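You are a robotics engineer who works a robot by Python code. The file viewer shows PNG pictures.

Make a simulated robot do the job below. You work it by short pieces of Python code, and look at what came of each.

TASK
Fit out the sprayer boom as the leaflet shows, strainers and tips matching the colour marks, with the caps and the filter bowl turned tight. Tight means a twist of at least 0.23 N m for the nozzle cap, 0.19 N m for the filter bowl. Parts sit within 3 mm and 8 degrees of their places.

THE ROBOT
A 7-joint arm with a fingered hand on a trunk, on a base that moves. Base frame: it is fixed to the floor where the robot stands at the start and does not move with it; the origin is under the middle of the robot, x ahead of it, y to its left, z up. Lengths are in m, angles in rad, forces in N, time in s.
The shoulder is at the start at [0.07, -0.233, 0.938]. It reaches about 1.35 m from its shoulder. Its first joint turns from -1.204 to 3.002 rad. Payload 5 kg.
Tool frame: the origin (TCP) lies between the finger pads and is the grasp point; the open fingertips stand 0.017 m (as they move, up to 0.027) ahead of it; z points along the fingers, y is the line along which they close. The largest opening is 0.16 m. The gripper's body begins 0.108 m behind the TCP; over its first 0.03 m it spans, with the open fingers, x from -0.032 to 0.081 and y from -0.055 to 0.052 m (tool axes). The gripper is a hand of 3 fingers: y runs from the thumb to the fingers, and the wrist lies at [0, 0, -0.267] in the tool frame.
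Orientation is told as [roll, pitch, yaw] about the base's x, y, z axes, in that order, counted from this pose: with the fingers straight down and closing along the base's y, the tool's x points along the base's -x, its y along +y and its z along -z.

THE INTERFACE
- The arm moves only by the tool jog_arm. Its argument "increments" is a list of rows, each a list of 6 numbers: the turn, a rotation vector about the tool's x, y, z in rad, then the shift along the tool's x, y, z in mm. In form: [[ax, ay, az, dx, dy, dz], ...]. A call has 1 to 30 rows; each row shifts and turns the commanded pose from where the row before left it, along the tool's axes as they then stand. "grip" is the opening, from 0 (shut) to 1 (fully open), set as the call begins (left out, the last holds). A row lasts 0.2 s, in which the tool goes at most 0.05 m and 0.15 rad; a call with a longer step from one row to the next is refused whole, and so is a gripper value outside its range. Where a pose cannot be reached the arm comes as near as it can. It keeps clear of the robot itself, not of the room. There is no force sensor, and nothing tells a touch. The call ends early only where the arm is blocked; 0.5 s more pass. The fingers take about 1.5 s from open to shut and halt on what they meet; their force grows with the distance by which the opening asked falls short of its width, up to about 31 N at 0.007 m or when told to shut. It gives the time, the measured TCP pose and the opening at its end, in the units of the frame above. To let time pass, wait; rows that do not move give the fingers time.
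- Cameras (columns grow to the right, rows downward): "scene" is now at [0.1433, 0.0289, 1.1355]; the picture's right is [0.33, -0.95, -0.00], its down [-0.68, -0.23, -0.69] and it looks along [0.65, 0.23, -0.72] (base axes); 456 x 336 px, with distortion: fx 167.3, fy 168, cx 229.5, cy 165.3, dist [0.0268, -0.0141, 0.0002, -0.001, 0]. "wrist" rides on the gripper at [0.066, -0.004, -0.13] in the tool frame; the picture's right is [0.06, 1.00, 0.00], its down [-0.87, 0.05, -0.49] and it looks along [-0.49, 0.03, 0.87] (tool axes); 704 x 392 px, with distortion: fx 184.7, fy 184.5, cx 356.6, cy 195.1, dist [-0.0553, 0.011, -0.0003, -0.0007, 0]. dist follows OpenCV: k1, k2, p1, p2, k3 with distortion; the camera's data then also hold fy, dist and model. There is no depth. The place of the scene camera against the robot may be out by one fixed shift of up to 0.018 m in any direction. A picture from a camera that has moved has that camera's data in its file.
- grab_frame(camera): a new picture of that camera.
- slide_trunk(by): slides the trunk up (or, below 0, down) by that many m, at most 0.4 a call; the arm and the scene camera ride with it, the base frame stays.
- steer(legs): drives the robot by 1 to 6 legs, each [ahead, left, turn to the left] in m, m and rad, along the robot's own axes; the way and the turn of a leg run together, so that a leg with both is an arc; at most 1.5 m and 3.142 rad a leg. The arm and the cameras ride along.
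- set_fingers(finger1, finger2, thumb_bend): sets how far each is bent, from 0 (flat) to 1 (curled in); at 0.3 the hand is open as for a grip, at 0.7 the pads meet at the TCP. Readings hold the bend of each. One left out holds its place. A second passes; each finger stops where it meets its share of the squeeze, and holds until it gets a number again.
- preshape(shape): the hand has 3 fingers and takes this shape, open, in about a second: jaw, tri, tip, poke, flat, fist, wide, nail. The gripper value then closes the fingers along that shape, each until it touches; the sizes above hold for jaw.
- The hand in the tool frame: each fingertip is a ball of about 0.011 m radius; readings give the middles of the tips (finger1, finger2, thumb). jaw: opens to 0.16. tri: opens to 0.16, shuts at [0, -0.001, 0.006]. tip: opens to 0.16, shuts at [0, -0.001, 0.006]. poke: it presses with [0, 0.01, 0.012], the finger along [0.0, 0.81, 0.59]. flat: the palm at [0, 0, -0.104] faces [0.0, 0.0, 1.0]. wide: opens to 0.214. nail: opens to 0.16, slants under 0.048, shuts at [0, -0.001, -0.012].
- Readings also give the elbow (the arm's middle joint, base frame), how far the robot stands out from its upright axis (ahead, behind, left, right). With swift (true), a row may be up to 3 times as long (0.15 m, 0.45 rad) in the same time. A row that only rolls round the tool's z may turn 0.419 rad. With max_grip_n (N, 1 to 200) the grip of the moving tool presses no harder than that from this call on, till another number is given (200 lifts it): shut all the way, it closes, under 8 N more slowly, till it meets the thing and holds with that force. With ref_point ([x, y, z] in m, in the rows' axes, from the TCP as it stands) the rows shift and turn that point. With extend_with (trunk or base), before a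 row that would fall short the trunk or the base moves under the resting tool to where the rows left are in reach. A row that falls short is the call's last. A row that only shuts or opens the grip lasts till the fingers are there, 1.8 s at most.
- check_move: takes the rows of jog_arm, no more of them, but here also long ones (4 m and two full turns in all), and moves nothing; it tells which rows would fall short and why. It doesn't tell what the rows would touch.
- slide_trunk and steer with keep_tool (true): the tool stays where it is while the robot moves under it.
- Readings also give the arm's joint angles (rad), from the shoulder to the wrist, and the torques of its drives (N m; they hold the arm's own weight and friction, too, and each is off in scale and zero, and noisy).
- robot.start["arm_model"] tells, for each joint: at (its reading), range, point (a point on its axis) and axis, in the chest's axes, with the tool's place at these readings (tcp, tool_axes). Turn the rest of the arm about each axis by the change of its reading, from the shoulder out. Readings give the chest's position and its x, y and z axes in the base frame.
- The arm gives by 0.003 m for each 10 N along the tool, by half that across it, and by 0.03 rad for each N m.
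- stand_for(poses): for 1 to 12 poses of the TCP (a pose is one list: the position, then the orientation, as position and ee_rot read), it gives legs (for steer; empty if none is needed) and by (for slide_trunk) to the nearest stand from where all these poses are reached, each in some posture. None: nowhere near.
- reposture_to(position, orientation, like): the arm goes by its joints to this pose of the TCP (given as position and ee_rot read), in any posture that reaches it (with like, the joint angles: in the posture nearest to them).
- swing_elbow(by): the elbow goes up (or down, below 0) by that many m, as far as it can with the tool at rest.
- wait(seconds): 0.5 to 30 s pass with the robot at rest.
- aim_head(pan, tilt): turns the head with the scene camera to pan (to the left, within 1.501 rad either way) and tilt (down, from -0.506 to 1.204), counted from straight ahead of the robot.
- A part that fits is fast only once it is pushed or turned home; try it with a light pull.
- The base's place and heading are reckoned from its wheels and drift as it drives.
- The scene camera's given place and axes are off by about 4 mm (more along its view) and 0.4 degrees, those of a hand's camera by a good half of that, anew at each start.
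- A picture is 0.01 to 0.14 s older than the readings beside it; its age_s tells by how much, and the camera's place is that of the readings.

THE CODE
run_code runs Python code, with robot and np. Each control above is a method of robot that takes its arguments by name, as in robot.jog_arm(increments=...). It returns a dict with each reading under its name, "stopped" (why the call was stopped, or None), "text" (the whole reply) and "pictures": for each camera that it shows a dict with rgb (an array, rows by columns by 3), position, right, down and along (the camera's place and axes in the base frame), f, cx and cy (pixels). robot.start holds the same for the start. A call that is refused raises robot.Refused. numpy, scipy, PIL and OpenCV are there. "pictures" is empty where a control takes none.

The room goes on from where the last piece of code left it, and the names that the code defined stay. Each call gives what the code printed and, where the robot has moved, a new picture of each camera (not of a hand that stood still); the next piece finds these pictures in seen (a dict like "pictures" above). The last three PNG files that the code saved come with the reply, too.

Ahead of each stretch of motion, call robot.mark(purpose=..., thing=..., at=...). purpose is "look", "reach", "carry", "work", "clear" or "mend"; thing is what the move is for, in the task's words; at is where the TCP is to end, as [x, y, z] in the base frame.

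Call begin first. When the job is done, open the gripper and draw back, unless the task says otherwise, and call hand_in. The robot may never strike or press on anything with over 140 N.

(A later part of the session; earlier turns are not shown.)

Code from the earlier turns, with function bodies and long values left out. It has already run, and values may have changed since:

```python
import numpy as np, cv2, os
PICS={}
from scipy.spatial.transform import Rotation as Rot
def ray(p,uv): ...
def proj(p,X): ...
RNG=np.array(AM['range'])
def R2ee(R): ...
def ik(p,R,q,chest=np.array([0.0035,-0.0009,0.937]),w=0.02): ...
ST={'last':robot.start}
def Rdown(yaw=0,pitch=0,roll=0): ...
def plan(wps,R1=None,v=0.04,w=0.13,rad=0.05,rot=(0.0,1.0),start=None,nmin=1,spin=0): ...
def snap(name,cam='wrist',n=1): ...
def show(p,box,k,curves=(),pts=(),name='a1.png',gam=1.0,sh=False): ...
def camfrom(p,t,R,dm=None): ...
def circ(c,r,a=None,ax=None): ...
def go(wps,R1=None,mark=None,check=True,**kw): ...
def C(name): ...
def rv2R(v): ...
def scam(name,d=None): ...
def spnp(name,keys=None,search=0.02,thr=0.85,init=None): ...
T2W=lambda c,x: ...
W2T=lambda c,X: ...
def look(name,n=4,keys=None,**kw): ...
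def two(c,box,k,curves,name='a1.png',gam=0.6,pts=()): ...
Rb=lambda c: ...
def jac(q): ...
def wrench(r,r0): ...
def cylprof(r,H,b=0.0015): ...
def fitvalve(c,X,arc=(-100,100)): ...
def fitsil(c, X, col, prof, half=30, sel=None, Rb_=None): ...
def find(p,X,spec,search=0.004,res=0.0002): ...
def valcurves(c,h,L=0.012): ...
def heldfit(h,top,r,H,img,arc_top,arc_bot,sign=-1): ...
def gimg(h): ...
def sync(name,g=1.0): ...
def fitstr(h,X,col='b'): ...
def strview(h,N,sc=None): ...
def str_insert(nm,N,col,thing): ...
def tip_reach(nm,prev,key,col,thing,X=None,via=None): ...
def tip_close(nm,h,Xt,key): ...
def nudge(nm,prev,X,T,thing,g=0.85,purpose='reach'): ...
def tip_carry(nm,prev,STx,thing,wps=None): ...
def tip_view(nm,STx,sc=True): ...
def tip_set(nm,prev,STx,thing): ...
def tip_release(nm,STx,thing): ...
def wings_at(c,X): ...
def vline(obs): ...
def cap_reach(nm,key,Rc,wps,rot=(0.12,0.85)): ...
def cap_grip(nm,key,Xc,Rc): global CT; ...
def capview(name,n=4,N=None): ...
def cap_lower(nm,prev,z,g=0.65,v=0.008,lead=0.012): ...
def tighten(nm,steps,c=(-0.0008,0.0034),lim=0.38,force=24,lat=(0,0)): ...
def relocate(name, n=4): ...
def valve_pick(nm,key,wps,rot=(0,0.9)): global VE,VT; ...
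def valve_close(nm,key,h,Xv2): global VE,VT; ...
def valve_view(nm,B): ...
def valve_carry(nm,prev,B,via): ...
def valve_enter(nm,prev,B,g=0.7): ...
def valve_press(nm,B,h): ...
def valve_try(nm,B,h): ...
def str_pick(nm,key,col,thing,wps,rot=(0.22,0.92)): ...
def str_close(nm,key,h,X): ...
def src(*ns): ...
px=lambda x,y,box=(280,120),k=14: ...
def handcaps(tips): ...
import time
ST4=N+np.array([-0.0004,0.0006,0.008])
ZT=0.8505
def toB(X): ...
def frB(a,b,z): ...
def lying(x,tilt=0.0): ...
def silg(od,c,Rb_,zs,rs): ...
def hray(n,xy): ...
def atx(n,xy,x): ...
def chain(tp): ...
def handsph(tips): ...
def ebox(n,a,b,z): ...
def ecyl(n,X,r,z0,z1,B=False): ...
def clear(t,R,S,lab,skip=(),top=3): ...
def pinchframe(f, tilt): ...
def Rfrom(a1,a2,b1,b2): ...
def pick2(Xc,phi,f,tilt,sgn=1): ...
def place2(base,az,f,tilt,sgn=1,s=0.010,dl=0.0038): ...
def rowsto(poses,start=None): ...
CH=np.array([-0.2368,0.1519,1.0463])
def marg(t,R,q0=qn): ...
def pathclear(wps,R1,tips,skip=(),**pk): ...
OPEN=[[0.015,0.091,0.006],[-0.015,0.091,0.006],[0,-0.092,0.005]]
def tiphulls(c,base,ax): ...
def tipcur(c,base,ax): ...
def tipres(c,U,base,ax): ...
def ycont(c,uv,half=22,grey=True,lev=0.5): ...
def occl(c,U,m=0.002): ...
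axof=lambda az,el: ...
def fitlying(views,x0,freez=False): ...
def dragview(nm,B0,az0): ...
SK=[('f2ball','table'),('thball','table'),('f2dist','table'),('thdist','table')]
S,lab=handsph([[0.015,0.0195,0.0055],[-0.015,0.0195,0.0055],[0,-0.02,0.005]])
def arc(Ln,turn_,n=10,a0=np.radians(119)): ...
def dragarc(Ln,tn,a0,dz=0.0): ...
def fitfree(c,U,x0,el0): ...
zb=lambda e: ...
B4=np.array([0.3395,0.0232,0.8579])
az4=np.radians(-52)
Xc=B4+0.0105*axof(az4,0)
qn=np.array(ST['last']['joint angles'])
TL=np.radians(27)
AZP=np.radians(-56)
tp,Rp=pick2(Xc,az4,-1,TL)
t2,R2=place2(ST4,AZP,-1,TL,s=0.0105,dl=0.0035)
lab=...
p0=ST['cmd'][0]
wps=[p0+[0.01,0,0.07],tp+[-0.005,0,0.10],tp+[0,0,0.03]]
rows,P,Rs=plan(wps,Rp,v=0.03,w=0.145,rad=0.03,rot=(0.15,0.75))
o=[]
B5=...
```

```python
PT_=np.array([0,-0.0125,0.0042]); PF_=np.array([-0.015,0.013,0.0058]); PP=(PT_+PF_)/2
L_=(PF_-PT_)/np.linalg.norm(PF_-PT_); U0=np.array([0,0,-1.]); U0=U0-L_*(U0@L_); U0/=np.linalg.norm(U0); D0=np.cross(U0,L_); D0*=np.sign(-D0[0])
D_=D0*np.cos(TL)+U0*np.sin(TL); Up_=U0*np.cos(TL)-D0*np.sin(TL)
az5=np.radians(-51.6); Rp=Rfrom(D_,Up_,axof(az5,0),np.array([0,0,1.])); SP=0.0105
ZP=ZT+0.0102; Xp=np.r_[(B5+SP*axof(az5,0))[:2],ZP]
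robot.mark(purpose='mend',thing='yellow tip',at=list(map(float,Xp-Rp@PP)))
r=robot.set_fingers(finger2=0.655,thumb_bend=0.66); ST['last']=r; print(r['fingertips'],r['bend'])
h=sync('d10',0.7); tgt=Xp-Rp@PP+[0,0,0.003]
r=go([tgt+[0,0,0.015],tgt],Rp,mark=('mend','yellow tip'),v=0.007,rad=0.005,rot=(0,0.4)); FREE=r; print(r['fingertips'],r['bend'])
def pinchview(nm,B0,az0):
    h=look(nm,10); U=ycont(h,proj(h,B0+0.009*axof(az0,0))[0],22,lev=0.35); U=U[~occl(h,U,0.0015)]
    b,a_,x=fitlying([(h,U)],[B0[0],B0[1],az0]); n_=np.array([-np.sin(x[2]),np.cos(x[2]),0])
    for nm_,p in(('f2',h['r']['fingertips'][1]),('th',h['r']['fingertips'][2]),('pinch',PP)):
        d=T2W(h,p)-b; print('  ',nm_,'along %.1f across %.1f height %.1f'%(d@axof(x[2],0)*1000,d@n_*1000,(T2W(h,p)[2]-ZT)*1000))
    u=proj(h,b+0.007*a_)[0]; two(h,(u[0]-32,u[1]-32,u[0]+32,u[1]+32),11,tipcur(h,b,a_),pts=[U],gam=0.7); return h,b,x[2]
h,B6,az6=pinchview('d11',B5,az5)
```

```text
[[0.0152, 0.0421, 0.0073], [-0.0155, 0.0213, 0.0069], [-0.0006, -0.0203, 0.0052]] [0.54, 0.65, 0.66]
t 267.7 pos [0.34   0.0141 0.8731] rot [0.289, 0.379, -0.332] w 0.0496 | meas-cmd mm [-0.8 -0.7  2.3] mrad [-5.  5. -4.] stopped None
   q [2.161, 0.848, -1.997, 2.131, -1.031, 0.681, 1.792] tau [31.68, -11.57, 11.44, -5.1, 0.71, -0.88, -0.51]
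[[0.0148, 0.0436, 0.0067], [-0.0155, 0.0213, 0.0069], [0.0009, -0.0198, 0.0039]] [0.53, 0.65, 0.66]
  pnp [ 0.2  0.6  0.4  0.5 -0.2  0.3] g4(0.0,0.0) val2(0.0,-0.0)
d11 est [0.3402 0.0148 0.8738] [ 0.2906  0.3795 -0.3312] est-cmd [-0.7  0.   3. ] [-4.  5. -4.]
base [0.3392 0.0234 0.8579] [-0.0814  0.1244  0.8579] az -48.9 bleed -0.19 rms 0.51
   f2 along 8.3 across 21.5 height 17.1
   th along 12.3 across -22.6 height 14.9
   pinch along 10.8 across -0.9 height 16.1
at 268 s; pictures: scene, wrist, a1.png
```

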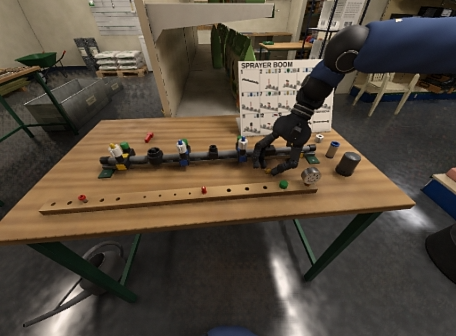

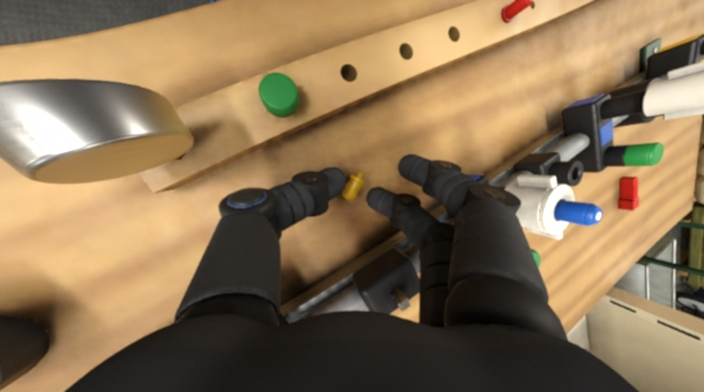

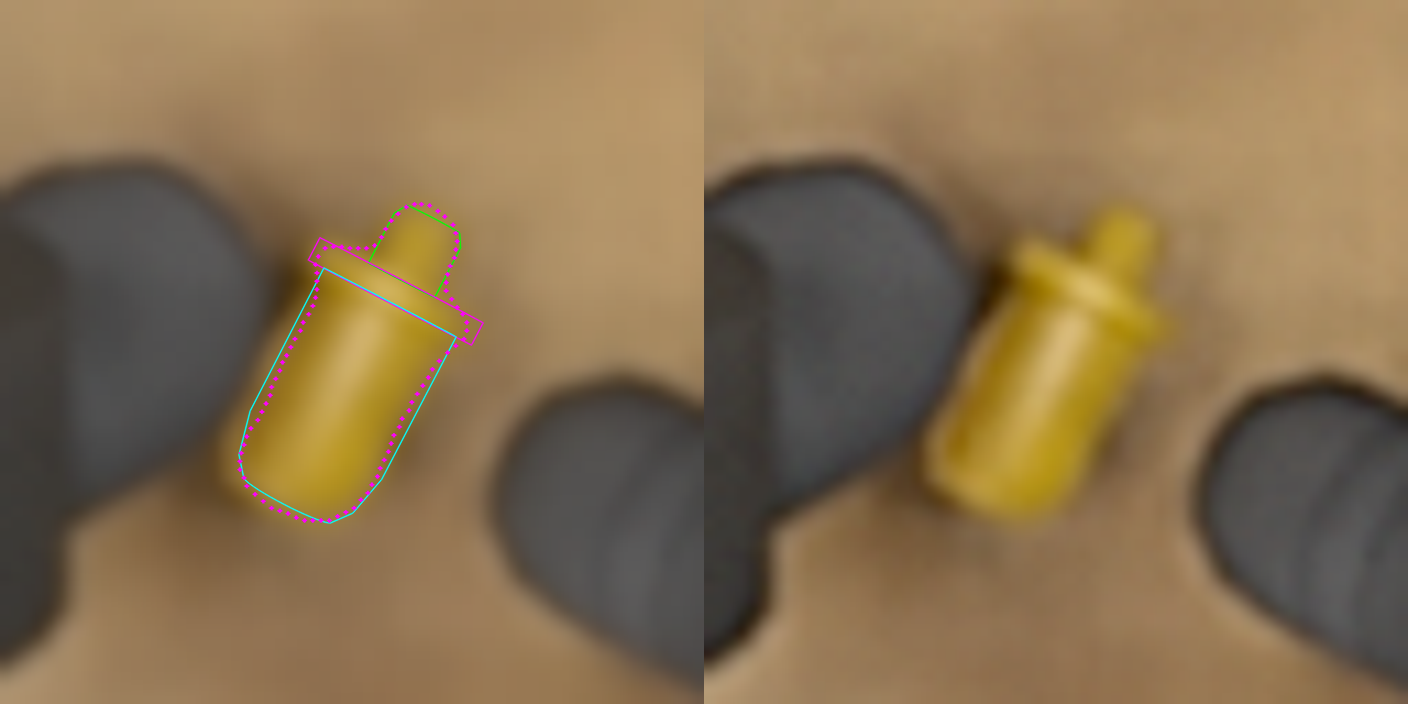

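```python
r0=PICS['d10']['r']; r1=PICS['d11']['r']; wrench(r1,r0)
J=jac(r1['joint angles']); d=np.array(r1['joint torques'])-np.array(r0['joint torques']); print(d)
S1,lab=handsph(r1['fingertips']); print(clear(h['t'],h['R'],S1,lab,top=6))
w=1/np.array([1.2,1.2,0.6,0.5,0.1,0.1,0.05]); res=[]
for s_,l in zip(S1,lab):
    rr=h['R']@s_[:3]; G=np.vstack([np.eye(3),np.array([[0,-rr[2],rr[1]],[rr[2],0,-rr[0]],[-rr[1],rr[0],0]])]); A_=(J.T@G)*w[:,None]
    F,*_=np.linalg.lstsq(A_,d*w,rcond=None); res.append((round(float(np.linalg.norm(A_@F-d*w)),2),l,np.round(F,1).tolist()))
print(sorted(res)[:8])
snap('d11S','scene',n=10); c=scam('d11S',spnp('d11S',search=0.005))
cur=[proj(c,circ(T2W(h,s_[:3]),s_[3],ax=np.array(c['along']))) for s_ in S1[::3]]
two(c,(240,95,330,190),8,cur,name='a1.png',gam=0.55)
show(h,(330,150,560,330),6,name='a2.png',gam=0.5,sh=True)
```

```text
push N [ 2.3  2.7 -9.1] twist(cw) -0.05
[-3.88 -1.25 -2.86  0.56 -0.04 -1.33 -0.05]
[(np.float64(4.4), 'table', 'thball'), (np.float64(15.7), 'vblock', 'f2mid'), (np.float64(20.1), 'pipe', 'f2DIP'), (np.float64(20.6), 'block3', 'f1DIP'), (np.float64(21.0), 'str4', 'palm'), (np.float64(22.4), 'bar', 'f2DIP')]
[(1.06, 'thball', [2.3, 2.1, -9.2]), (1.43, 'thdist', [2.3, 2.0, -9.2]), (1.73, 'thdist', [2.3, 1.9, -9.2]), (2.04, 'thdist', [2.4, 1.8, -9.2]), (2.26, 'thDIP', [2.3, 1.7, -9.2]), (2.37, 'thdist', [2.4, 1.7, -9.3]), (2.39, 'cam', [2.5, 2.5, -9.5]), (2.48, 'thDIP', [2.5, 1.6, -9.3])]
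d11S [14.3 -1.5  0.7 -0.5  0.6 -1.8] screwL(-0.1,0.1) sR(0.0,-0.1) screwR(-0.1,-0.1) capA(0.1,0.1)
at 268 s; pictures: a1.png, a2.png
```

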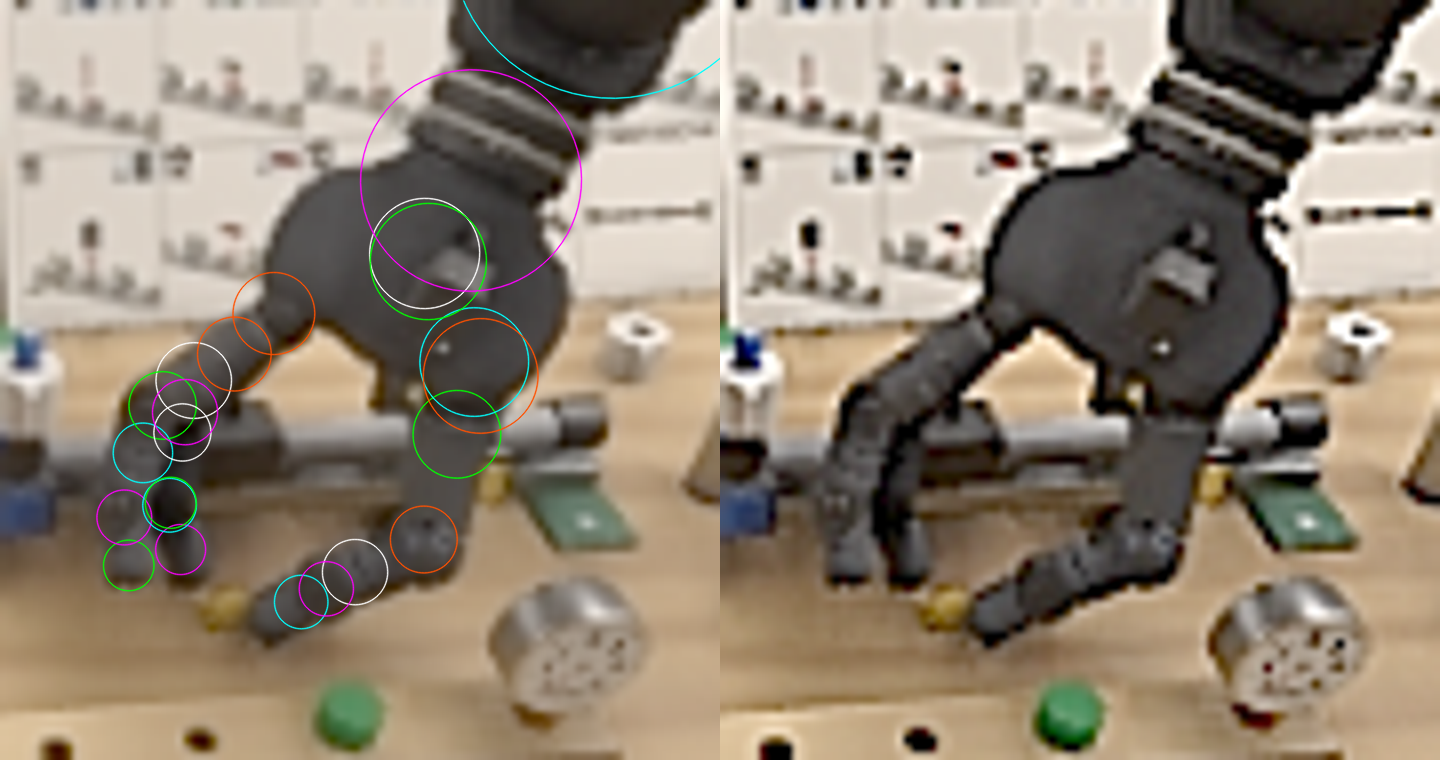

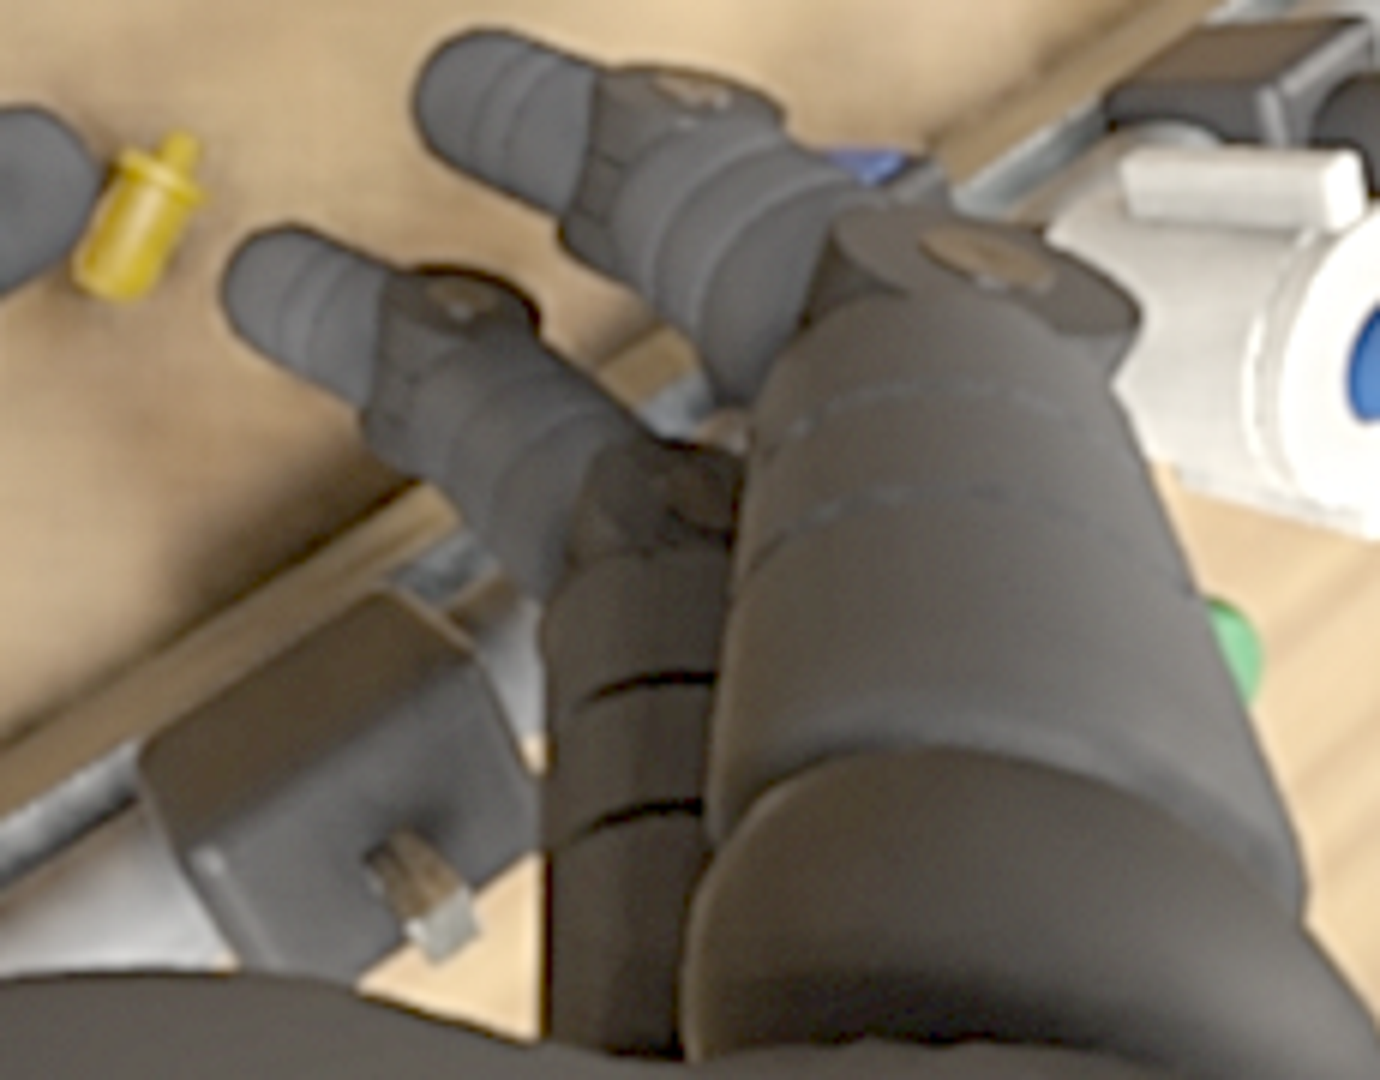

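```python
qn=np.array(ST['last']['joint angles'])
Sn,lab=handsph([[0.015,0.011,0.0055],[-0.015,0.013,0.0055],[0,-0.0125,0.005]])
Xc=B6+0.0095*axof(np.radians(-50),0)
tp,Rp1=pick2(Xc,np.radians(-50),-1,0.0,-1); print('pick',tp,np.degrees(R2ee(Rp1)),clear(tp,Rp1,S,lab,skip=[('f','table'),('th','table')]),marg(tp,Rp1,qn))
p0,Ra=ST['cmd']
for lean in(0,15):
  for az in(-110,-90,-70,-52,-35,0,30,60):
    t2,R2=place2(ST4,np.radians(az),-1,0.0,-1)
    Q=rv2R(np.radians(lean)*axof(np.radians(az+90),0)); R2=Q@R2; t2=ST4+Q@(t2-ST4)
    ck=robot.check_move(increments=rowsto([(p0+[0,0,0.1],Ra),(tp+[0,0,0.1],Rdown(np.radians(70))),(tp+[0,0,0.1],Rp1),(tp,Rp1),(tp+[0,0,0.13],Rp1),(t2+[0,0,0.03],R2),(t2,R2)]))
    print(lean,az,R2[2,2].round(2),[(float(x[0]),)+x[1:] for x in clear(t2,R2,Sn,lab,skip=[('f2ball','str4'),('thball','str4'),('f2dist','str4'),('thdist','str4'),('f2ball','tube4'),('thball','tube4')],top=2)],ck['text'].split('\n')[0][:260])
```

```text
pick [0.3524 0.0136 0.8662] [  0.       0.     160.4655] [(np.float64(14.8), 'cap3', 'thPIP'), (np.float64(17.0), 'block3', 'thPIP'), (np.float64(18.7), 'tube3', 'thPIP')] (np.float64(-3.9), [2.18, 0.32, -2.57, 1.37, -1.47, 1.37, 3.0])
0 -110 0.0 [(3.2, 'sock3', 'wrist'), (8.7, 'tube4', 'thdist')] would fall short: row 6, 7 (row 6: joint 3, 5 at its end (1 is at the shoulder); short by 0.048 m and 0.733 rad; no clear posture reaches the last pose from here; it does with the base 0.141 m ahead and 0.141 to the left and the trunk moved by -0.3; with exten
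0 -90 0.0 [(-27.5, 'cap3', 'wrist'), (-26.6, 'wing3', 'wrist')] would fall short: row 6, 7 (row 6: the arm would meet the robot's body; short by 0.036 m and 0.524 rad; no clear posture reaches the last pose from here; it does with the base 0.141 m ahead and 0.141 to the left and the trunk moved by -0.3; it does with the to
0 -70 0.0 [(-9.9, 'wing3', 'wrist'), (-4.8, 'cap3', 'wrist')] would fall short: row 6, 7 (row 6: the arm would meet the robot's body; short by 0.027 m and 0.384 rad; no clear posture reaches the last pose from here; it does with the base 0.0 m ahead and 0.2 to the left and the trunk moved by -0.3; it does with the tool t
0 -52 0.0 [(9.1, 'tube4', 'thdist'), (18.7, 'stem', 'thPIP')] would fall short: row 6, 7 (row 6: the arm would meet the robot's body; short by 0.021 m and 0.297 rad; the last pose is in reach with the trunk moved by 0.3 m; with extend_with the robot looks for a place from which the rows are in reach)
0 -35 0.0 [(9.2, 'tube4', 'thdist'), (11.6, 'gauge', 'palm')] would fall short: row 6, 7 (row 6: joint 4 at its end (1 is at the shoulder); short by 0.033 m and 0.471 rad; the last pose is in reach with the trunk moved by 0.15 m; with extend_with the robot looks for a place from which the rows are in reach)
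0 0 0.0 [(-27.2, 'gauge', 'palm'), (9.2, 'tube4', 'thdist')] would fall short: row 6, 7 (row 6: joint 4 at its end (1 is at the shoulder); short by 0.061 m and 0.942 rad; the last pose is in reach with the trunk moved by 0.2 m; with extend_with the robot looks for a place from which the rows are in reach)
0 30 0.0 [(-10.7, 'gauge', 'thprox'), (9.1, 'tube4', 'thdist')] would fall short: row 6, 7 (row 6: joint 1, 3, 4 at its end (1 is at the shoulder); short by 0.069 m and 1.187 rad; the last pose is in reach with the trunk moved by 0.1 m; with extend_with the robot looks for a place from which the rows are in reach)
0 60 0.0 [(3.4, 'bowl', 'wrist'), (8.9, 'tube4', 'thdist')] would fall short: row 6, 7 (row 6: joint 3, 4 at its end (1 is at the shoulder); short by 0.071 m and 1.344 rad; another posture of the arm reaches the last pose; with extend_with the robot looks for a place from which the rows are in reach)
15 -110 -0.26 [(10.3, 'tube4', 'thdist'), (19.1, 'str4', 'thDIP')] would fall short: row 6, 7 (row 6: joint 3, 5 at its end (1 is at the shoulder); short by 0.04 m and 0.524 rad; no clear posture reaches the last pose from here; it does with the base 0.0 m ahead and 0.3 to the left and the trunk moved by -0.15; it does with t
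15 -90 -0.26 [(8.7, 'tip3', 'wrist'), (10.5, 'tube4', 'thdist')] would fall short: row 6, 7 (row 6: joint 3, 5 at its end (1 is at the shoulder); short by 0.023 m and 0.262 rad; no clear posture reaches the last pose from here; it does with the base 0.0 m ahead and 0.3 to the left and the trunk moved by -0.15; it does with 
15 -70 -0.26 [(10.6, 'tube4', 'thdist'), (12.9, 'cap3', 'palm')] would fall short: row 6, 7 (row 6: the arm would meet the robot's body; short by 0.008 m and 0.087 rad; no clear posture reaches the last pose from here; it does with the base 0.071 m ahead and 0.071 to the left and the trunk moved by -0.15; it does with the t
15 -52 -0.26 [(10.7, 'tube4', 'thdist'), (19.6, 'str4', 'thDIP')] would fall short: row 7 (row 7: the arm would meet the robot's body; short by 0.027 m and 0.0 rad; the last pose is in reach with the trunk moved by 0.5 m; with extend_with the robot looks for a place from which the rows are in reach)
15 -35 -0.26 [(10.7, 'tube4', 'thdist'), (19.7, 'str4', 'thDIP')] would fall short: row 6, 7 (row 6: joint 3, 4 at its end (1 is at the shoulder); short by 0.016 m and 0.192 rad; the last pose is in reach with the trunk moved by -0.15 m; with extend_with the robot looks for a place from which the rows are in reach)
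15 0 -0.26 [(6.3, 'gauge', 'palm'), (10.8, 'tube4', 'thdist')] would fall short: row 6, 7 (row 6: joint 4 at its end (1 is at the shoulder); short by 0.052 m and 0.698 rad; the last pose is in reach with the trunk moved by -0.3 m; with extend_with the robot looks for a place from which the rows are in reach)
15 30 -0.26 [(10.3, 'gauge', 'thprox'), (10.7, 'tube4', 'thdist')] would fall short: row 6, 7 (row 6: joint 4 at its end (1 is at the shoulder); short by 0.059 m and 0.925 rad; the last pose is in reach with the trunk moved by 0.15 m; with extend_with the robot looks for a place from which the rows are in reach)
15 60 -0.26 [(10.6, 'tube4', 'thdist'), (19.0, 'str4', 'thDIP')] would fall short: row 6, 7 (row 6: joint 4, 7 at its end (1 is at the shoulder); short by 0.029 m and 0.524 rad; another posture of the arm reaches the last pose; with extend_with the robot looks for a place from which the rows are in reach)
at 268 s; pictures: scene, wrist
```

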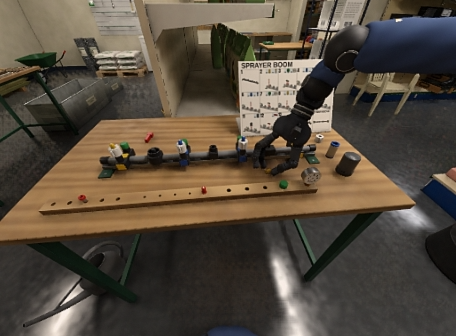

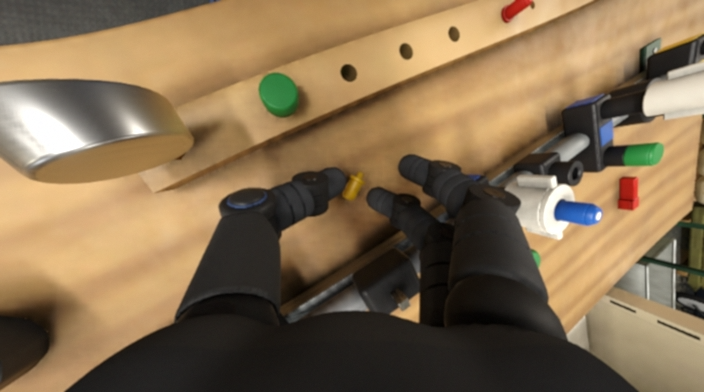

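```python
def placeL(base,az,lean):
    t2,R2=place2(base,np.radians(az),-1,0.0,-1); Q=rv2R(np.radians(lean)*axof(np.radians(az+90),0)); return base+Q@(t2-base),Q@R2
res=[]; t0=time.time()
for az in(-50,-38):
  t2,R2=placeL(ST4,az,10)
  for dx in(-0.15,-0.25,-0.35):
    for dy in(-0.1,0,0.1,0.2):
      for dz in(-0.25,-0.1,0,0.15):
        d=np.array([dx,dy,dz]); q,e=ik(tp,Rp1,np.array([2.3,0.6,-2.1,1.8,-1.1,0.7,-1.2]),CH+d); m1=float(np.minimum(q-RNG[:,0],RNG[:,1]-q).min()) if e<0.01 else -e
        q2=q
        for s_ in(0.35,0.7,1.0):
            Ri=rv2R(s_*Rot.from_matrix(R2@Rp1.T).as_rotvec())@Rp1; q2,e=ik(tp+[0,0,0.1]+(t2-tp-[0,0,0.1])*s_,Ri,q2,CH+d)
        m2=float(np.minimum(q2-RNG[:,0],RNG[:,1]-q2).min()) if e<0.01 else -e
        res.append((round(min(m1,m2),2),az,dx,dy,dz,round(m1,2),np.round(q2,2).tolist()))
for x in sorted(res,reverse=True)[:14]: print(x)
print(time.time()-t0)
t2,R2=placeL(ST4,-45,10); print(robot.stand_for(poses=[list(map(float,np.r_[tp,R2ee(Rp1)])),list(map(float,np.r_[t2,R2ee(R2)]))])['text'])
```

```text
(0.08, -38, -0.15, -0.1, -0.25, 0.29, [2.78, -0.1, -2.46, 2.02, -1.38, -0.14, -1.36])
(0.08, -38, -0.25, -0.1, -0.25, 0.16, [2.63, -0.07, -2.48, 1.79, -1.38, -0.23, -1.52])
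(0.08, -38, -0.35, 0.2, 0, 0.2, [2.11, 0.57, -2.34, 1.74, -1.38, -0.99, -1.79])
(0.08, -38, -0.35, 0.2, -0.1, 0.08, [2.24, 0.58, -2.32, 1.73, -1.37, -0.89, -1.9])
(0.08, -38, -0.35, 0.1, -0.1, 0.13, [2.31, 0.3, -2.49, 1.73, -1.38, -0.7, -1.65])
(0.05, -38, -0.25, 0.1, -0.25, 0.05, [2.63, 0.31, -2.52, 1.91, -1.37, -0.5, -1.68])
(0.05, -38, -0.25, 0, -0.25, 0.11, [2.64, 0.1, -2.52, 1.87, -1.37, -0.36, -1.57])
(0.05, -38, -0.35, -0.1, -0.1, 0.19, [2.32, -0.09, -2.52, 1.6, -1.41, -0.41, -1.47])
(0.04, -38, -0.15, 0, -0.25, 0.24, [2.79, 0.06, -2.53, 2.11, -1.37, -0.28, -1.41])
(0.04, -38, -0.15, -0.1, -0.1, 0.33, [2.6, -0.23, -2.53, 2.11, -1.41, -0.22, -1.06])
(0.04, -38, -0.35, 0, -0.1, 0.17, [2.33, 0.09, -2.53, 1.69, -1.39, -0.54, -1.52])
(0.03, -38, -0.35, 0.1, 0, 0.24, [2.19, 0.26, -2.54, 1.73, -1.4, -0.77, -1.5])
(0.03, -50, -0.15, -0.1, -0.25, 0.29, [2.76, -0.24, -2.53, 1.88, -1.44, 0.07, -1.35])
(0.02, -38, -0.35, 0.2, 0.15, 0.26, [1.78, 0.64, -2.12, 1.66, -1.45, -1.25, -1.78])
6.4667346477508545
legs: []
by: 0.3
at 268 s; pictures: scene, wrist
```

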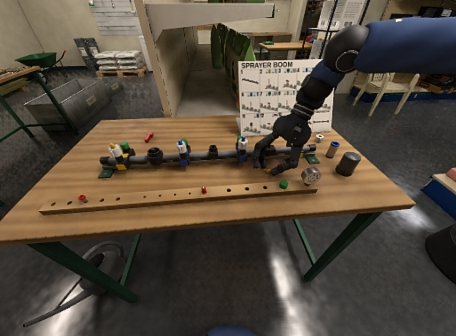

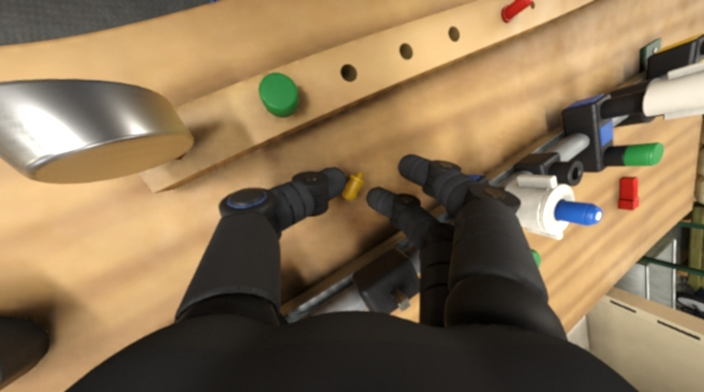

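```python
p0,Ra=ST['cmd']; TL2=np.radians(14)
D_=D0*np.cos(TL2)+U0*np.sin(TL2); Up_=U0*np.cos(TL2)-D0*np.sin(TL2); Rq=Rfrom(D_,Up_,axof(np.radians(-50),0),np.array([0,0,1.]))
tgt=np.array([0.325,0.01,1.0]); wps=[p0+[0,0,0.05],tgt]
So,labo=handsph(OPEN); print(clear(tgt,Rq,So,labo))
if pathclear(wps,Rq,ST['last']['fingertips'],skip=[('th','table')],v=0.03,rad=0.02,rot=(0.2,1))>5 and clear(tgt,Rq,So,labo)[0][0]>15:
    r=go(wps,Rq,mark=('mend','yellow tip'),v=0.03,rad=0.02,rot=(0.2,1),max_grip_n=20)
    r=robot.preshape(shape='nail'); ST['last']=r
    r=go([tgt+[0.01,0,-0.025]],mark=('mend','yellow tip'),grip=0.15,max_grip_n=20,nmin=8); print(r['fingertips'],r['bend'],r['width'])
    h=look('d12',8); snap('d12S','scene',n=12); c=scam('d12S',spnp('d12S',search=0.005)); u=proj(c,T2W(h,[0,0,-0.02]))[0]
    show(h,(200,130,520,260),4.6,name='a1.png',gam=0.45,sh=True)
    show(c,(u[0]-40,u[1]-30,u[0]+40,u[1]+25),17,pts=[proj(c,[T2W(h,p) for p in r['fingertips']])],name='a2.png',gam=0.5,sh=True)
```

```text
[(np.float64(29.2), 'gauge', 'thball'), (np.float64(29.3), 'tip3', 'f2ball'), (np.float64(41.6), 'cap3', 'f2ball')]
path rows 6 min clearance [(9.0, 0, 'table', 'f2ball'), (14.2, 0, 'table', 'f2ball')]
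t 269.4 pos [0.3249 0.0097 1.0002] rot [0.167, 0.185, -0.336] w 0.0506 | meas-cmd mm [-0.1 -0.3  0.2] mrad [-4.  3. -3.] stopped None
   q [2.4, 0.764, -1.937, 2.147, -1.21, 0.764, 1.808] tau [31.56, -10.46, 12.22, -9.05, 0.39, 0.22, -0.39]
t 272.4 pos [0.3344 0.0101 0.9756] rot [0.167, 0.187, -0.336] w 0.0424 | meas-cmd mm [-0.6  0.1  0.6] mrad [-3.  5. -3.] stopped None
   q [2.368, 0.759, -1.96, 2.147, -1.187, 0.724, 1.805] tau [32.62, -10.69, 13.03, -8.13, 0.37, 0.03, -0.4]
[[0.0146, 0.024, -0.0106], [-0.0148, 0.027, -0.0116], [-0.0001, -0.035, -0.0117]] [0.68, 0.67, 0.42] 0.0424
  pnp [-0.  -0.1  0.7  0.5 -0.2 -0.5] screwL(0.0,0.1) n4b(-0.2,-0.1) gp(0.2,-0.0) g4(0.0,0.1)
d12 est [0.335  0.0104 0.9751] [ 0.1674  0.186  -0.3359] est-cmd [-0.   0.4  0.1] [-3.  4. -3.]
d12S [13.7 -0.8  0.1 -1.  -0.8 -2.8] screwL(-0.0,0.0) sR(0.0,-0.0) n4b(0.0,0.0) screwR(-0.4,-0.1) capA(0.2,0.1)
at 273 s; pictures: scene, wrist, a1.png, a2.png
```

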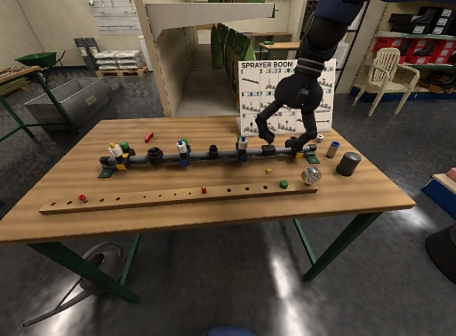

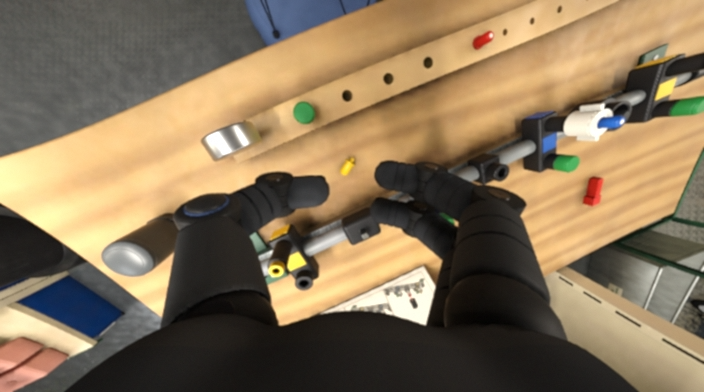

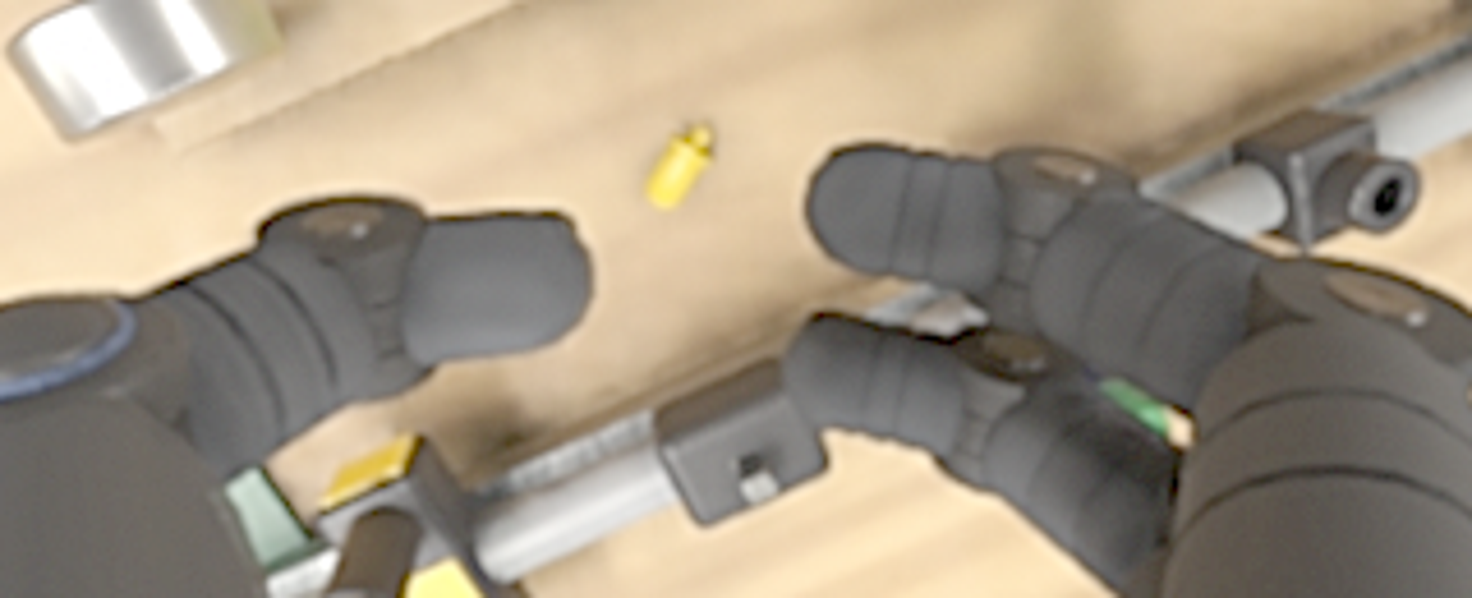

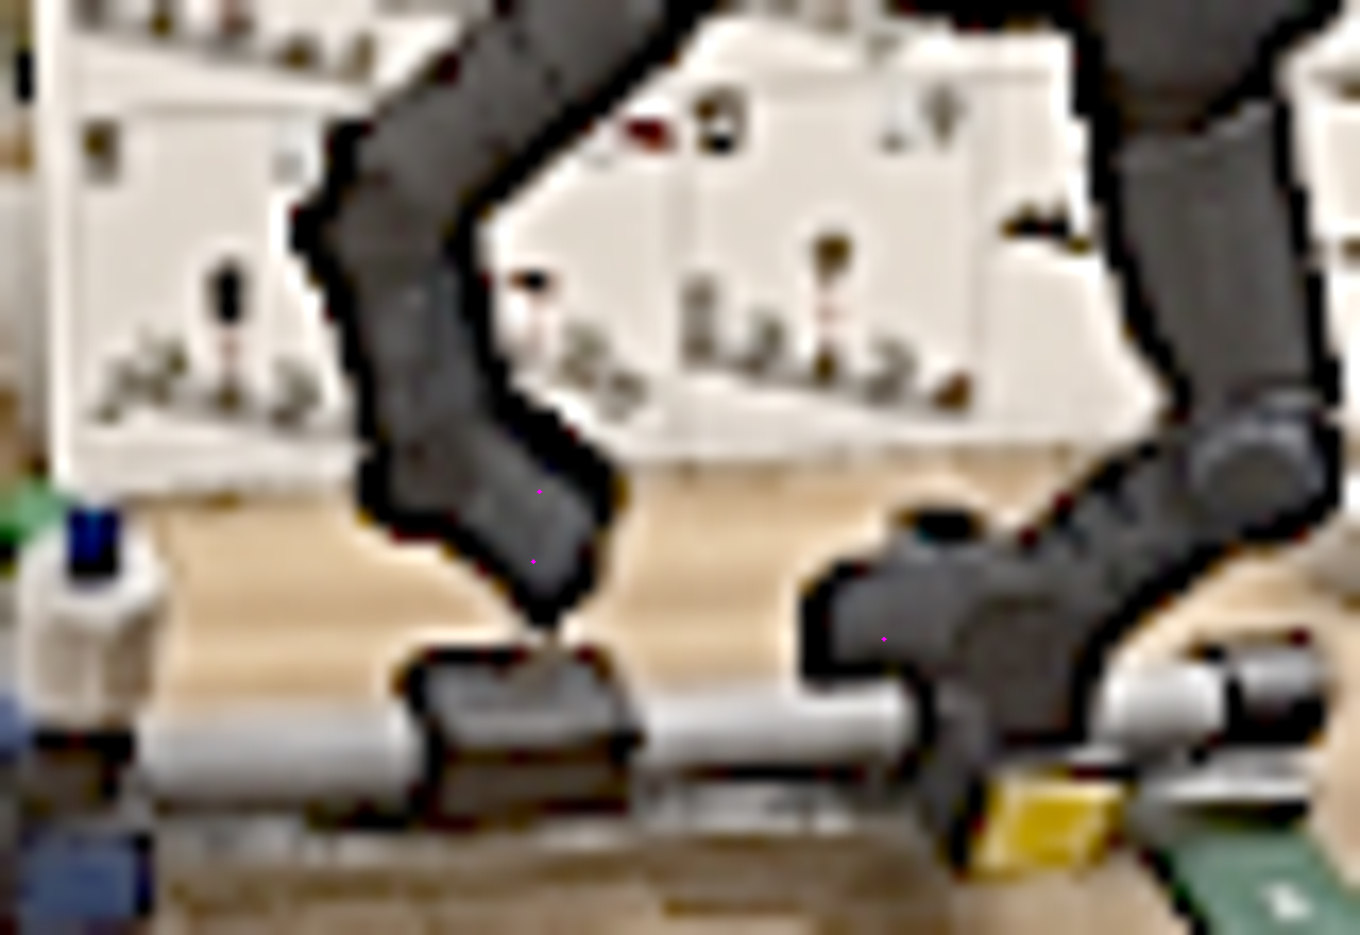

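```python
def hray2(n,xy,box=(200,130),k=4.6):
    c=C(n); o,d=ray(c,np.array([box[0]+(xy[0]+.5)/k-.5,box[1]+(xy[1]+.5)/k-.5])); return W2T(c,o),c['R'].T@d
def atx2(n,xy,x,**k): o,d=hray2(n,xy,**k); return o+d*(x-o[0])/d[0]
tips=np.array(PICS['d12']['r']['fingertips']); print(tips)
xf=0.0115
J=dict(tD=atx2('d12',(345,222),xf+0.001),tP=atx2('d12',(45,335),xf+0.005),fD=atx2('d12',(1070,172),0.015+xf),fP=atx2('d12',(1375,297),0.017+xf),gD=atx2('d12',(1015,352),-0.015+xf))
for k,v in J.items(): print(k,v)
for nm,xy,i,D in(('th',(572,214),2,J['tD']),('f2',(820,314),1,J['gD']),('f1',(858,146),0,J['fD'])):
    ax_=tips[i][1:]-D[1:]; print(nm,'link',np.linalg.norm(ax_).round(4),'slant',np.degrees(np.arctan2(ax_[1],abs(ax_[0]))).round(1)); ax_/=np.linalg.norm(ax_); do=np.array([-ax_[1],ax_[0]]); do*=np.sign(do[1])
    for w in(0.005,0.007,0.009):
        p=atx2('d12',xy,tips[i][0]+w); d=p[1:]-tips[i][1:]; print('    w',w,'corner',p,'axial %.1f dorsal %.1f'%(d@ax_*1000,d@do*1000))
show(h,(280,150,440,230),9,name='a1.png',gam=0.4,sh=True)
c=scam('d12S',spnp('d12S',search=0.005)); u=proj(c,T2W(h,[0,0,-0.02]))[0]; bx=(int(u[0]-40),int(u[1]-30))
for nm,xy,xs in(('th nail',(805,680),(0.007,)),('f1 nail',(545,628),(0.022,))):
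    o,d=ray(c,np.array([bx[0]+(xy[0]+.5)/17-.5,bx[1]+(xy[1]+.5)/17-.5])); o=W2T(h,o); d=h['R'].T@d
    print(nm,[o+d*(x-o[0])/d[0] for x in xs])
```

```text
[[ 0.0146  0.024  -0.0106]
 [-0.0148  0.027  -0.0116]
 [-0.0001 -0.035  -0.0117]]
tD [ 0.0125 -0.0527 -0.0229]
tP [ 0.0165 -0.068  -0.0613]
fD [ 0.0265  0.0473 -0.0235]
fP [ 0.0285  0.065  -0.0601]
gD [-0.0035  0.047  -0.0224]
th link 0.021 slant 32.2
    w 0.005 corner [ 0.0049 -0.0245  0.0011] axial 15.8 dorsal 5.2
    w 0.007 corner [ 0.0069 -0.0237 -0.0034] axial 14.0 dorsal 1.1
    w 0.009 corner [ 0.0089 -0.023  -0.0078] axial 12.2 dorsal -3.1
f2 link 0.0227 slant 28.3
    w 0.005 corner [-0.0098  0.0193 -0.0029] axial 10.9 dorsal 4.0
    w 0.007 corner [-0.0078  0.0187 -0.0064] axial 9.8 dorsal 0.7
    w 0.009 corner [-0.0058  0.0181 -0.0098] axial 8.6 dorsal -2.7
f1 link 0.0266 slant 29.0
    w 0.005 corner [0.0196 0.0227 0.0022] axial 7.4 dorsal 10.5
    w 0.007 corner [ 0.0216  0.0215 -0.0038] axial 5.5 dorsal 4.8
    w 0.009 corner [ 0.0236  0.0204 -0.0098] axial 3.6 dorsal -1.0
d12S [13.7 -0.8  0.1 -1.  -0.8 -2.8] screwL(-0.0,0.0) sR(0.0,-0.0) n4b(0.0,0.0) screwR(-0.4,-0.1) capA(0.2,0.1)
th nail [array([ 0.007 , -0.0253, -0.0032])]
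f1 nail [array([ 0.022 ,  0.0183, -0.0032])]
at 273 s; pictures: a1.png
```

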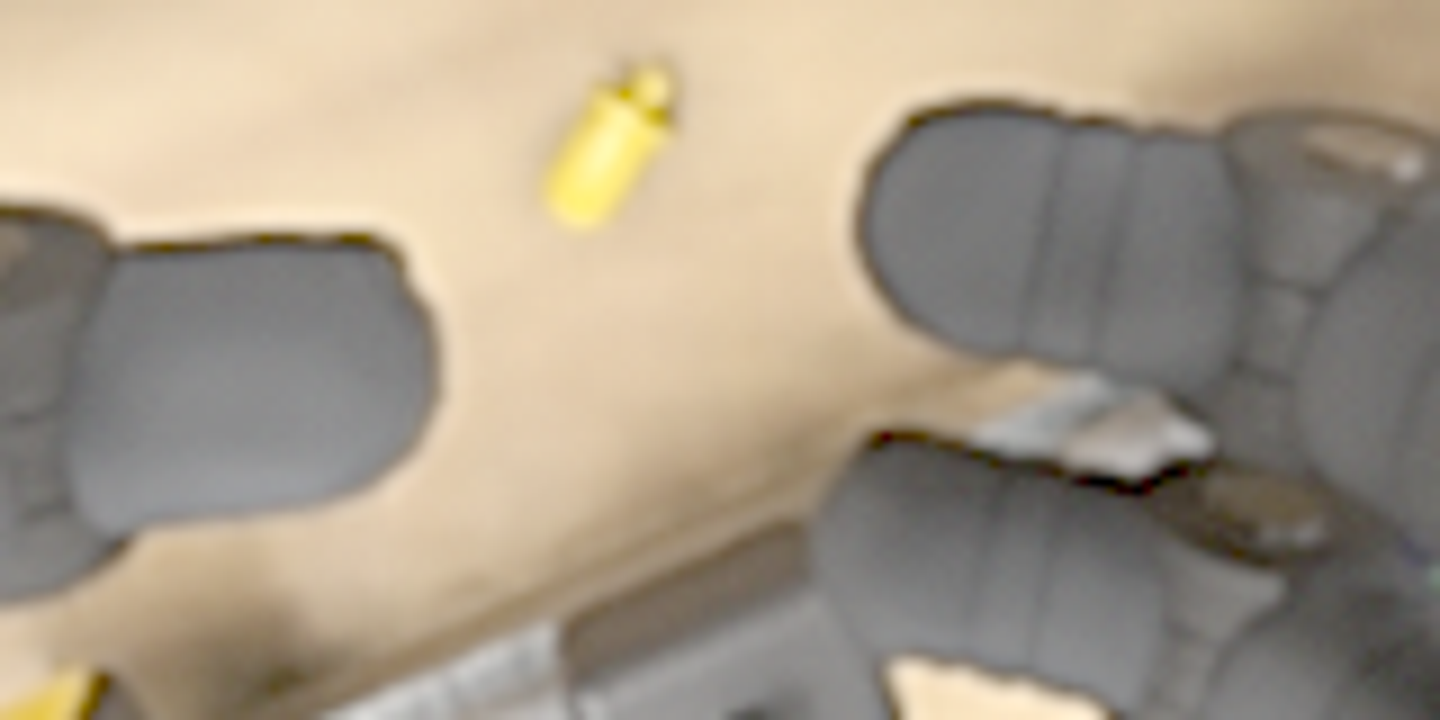

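```python
def chainN(tp):
    y=abs(tp[1]); sg=np.sign(tp[1])
    if sg>0: D=(y+0.0235,-0.0235); Pp=(0.065-0.62*(0.025-y),-0.06+0.2*(0.025-y))
    else: D=(y+0.0215,-0.023); Pp=(0.068-0.55*(0.033-y),-0.061+0.25*(0.033-y))
    return np.array(tp,float),np.array([tp[0],sg*D[0],D[1]]),np.array([tp[0],sg*Pp[0],Pp[1]]),np.array([tp[0],sg*0.04,-0.11])
_chain=chain
def chain(tp): return chainN(tp) if tp[2]<-0.004 else _chain(tp)
PN=np.array([-0.0075,0.0,-0.0118]); Ln_=np.array([-0.015,0.025,0.]); Ln_/=np.linalg.norm(Ln_); Dn0=np.array([-Ln_[1],Ln_[0],0]); Un0=np.array([0,0,-1.])
def nailframe(tl): return Dn0*np.cos(tl)+Un0*np.sin(tl),Un0*np.cos(tl)-Dn0*np.sin(tl)
def placeN(base,az,pitch,tl,s=0.009,dl=0.005):
    D,Up=nailframe(tl); pb=PN-Up*dl-D*s
    R=Rfrom(Dn0,-Un0,np.array([0,0,1.]),axof(az,0)); R=rv2R(pitch*axof(az+np.pi/2,0))@R
    return base-R@pb,R
Sn,lab=handsph([[0.015,0.043,0.006],[-0.015,0.0125,-0.0118],[0,-0.0125,-0.0118]]); p0,Ra=ST['cmd']; qn=np.array(ST['last']['joint angles'])
SKP=[(a,b) for a in('f2ball','thball','f2dist','thdist') for b in('str4','tube4')]
for pitch in(14,18,22,26):
  for az in(-45,-55,-65,-75):
    t2,R2=placeN(ST4,np.radians(az),np.radians(pitch),np.radians(15))
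    ck=robot.check_move(increments=rowsto([(p0+[0,0,-0.1],Ra),(p0+[0,0,0.02],Ra),(t2+[0,0,0.03],R2),(t2,R2)]))
    print(pitch,az,[(float(x[0]),)+x[1:] for x in clear(t2,R2,Sn,lab,skip=SKP,top=2)],marg(t2,R2,qn)[0],ck['text'].split('\n')[0][:200])
```

```text
14 -45 [(-0.5, 'block4', 'f1ball'), (2.1, 'pipe', 'f1DIP')] -0.04 would fall short: row 4 (row 4: the arm would meet the robot's body; short by 0.029 m and 0.0 rad; the last pose is in reach with the trunk moved by -0.05 m; with extend_with the robot looks for a pla
14 -55 [(-1.1, 'pipe', 'f1DIP'), (-0.9, 'block4', 'f1ball')] -0.03 would fall short: row 4 (row 4: the arm would meet the robot's body; short by 0.029 m and 0.035 rad; the last pose is in reach with the trunk moved by -0.1 m; with extend_with the robot looks for a pl
14 -65 [(-2.5, 'pipe', 'f1DIP'), (-1.4, 'block4', 'f1dist')] -0.11 would fall short: row 3, 4 (row 3: the arm would meet the robot's body; short by 0.006 m and 0.07 rad; the last pose is in reach with the trunk moved by -0.15 m; with extend_with the robot looks for a
14 -75 [(-2.2, 'pipe', 'f1DIP'), (-1.8, 'block4', 'f1dist')] -0.29 would fall short: row 3, 4 (row 3: joint 3, 5 at its end (1 is at the shoulder); short by 0.011 m and 0.122 rad; no clear posture reaches the last pose from here; it does with the base 0.0 m ahead and
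18 -45 [(0.1, 'block4', 'f1ball'), (4.3, 'pipe', 'f1ball')] 0.0 every row is in reach
18 -55 [(-0.9, 'block4', 'f1ball'), (0.9, 'pipe', 'f1DIP')] 0.0 every row is in reach
18 -65 [(-1.0, 'block4', 'f1ball'), (-0.8, 'pipe', 'f1DIP')] 0.0 would fall short: row 4 (row 4: the arm would meet the robot's body; short by 0.009 m and 0.0 rad; the last pose is in reach with the trunk moved by -0.05 m; with extend_with the robot looks for a pla
18 -75 [(-1.3, 'block4', 'f1dist'), (-0.6, 'pipe', 'f1DIP')] -0.14 would fall short: row 3, 4 (row 3: joint 3, 5 at its end (1 is at the shoulder); short by 0.006 m and 0.052 rad; no clear posture reaches the last pose from here; it does with the base 0.1 m ahead and
22 -45 [(1.2, 'block4', 'f1ball'), (5.0, 'pipe', 'f1ball')] 0.02 every row is in reach
22 -55 [(-0.3, 'block4', 'f1ball'), (3.1, 'pipe', 'f1DIP')] 0.02 every row is in reach
22 -65 [(-0.9, 'block4', 'f1ball'), (1.2, 'pipe', 'f1DIP')] 0.0 every row is in reach
22 -75 [(-0.9, 'block4', 'f1ball'), (1.1, 'pipe', 'f1DIP')] 0.0 would fall short: row 4 (row 4: joint 3, 5 at its end (1 is at the shoulder); short by 0.011 m and 0.017 rad; the last pose is in reach with the trunk moved by -0.05 m; with extend_with the robot look
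26 -45 [(2.6, 'block4', 'f1ball'), (5.8, 'tube4', 'f1ball')] 0.05 every row is in reach
26 -55 [(0.8, 'block4', 'f1ball'), (4.7, 'pipe', 'f1ball')] 0.04 every row is in reach
26 -65 [(-0.4, 'block4', 'f1ball'), (3.3, 'pipe', 'f1DIP')] 0.02 every row is in reach
26 -75 [(-0.6, 'block4', 'f1ball'), (3.1, 'pipe', 'f1DIP')] 0.0 every row is in reach
at 273 s; pictures: scene, wrist
```

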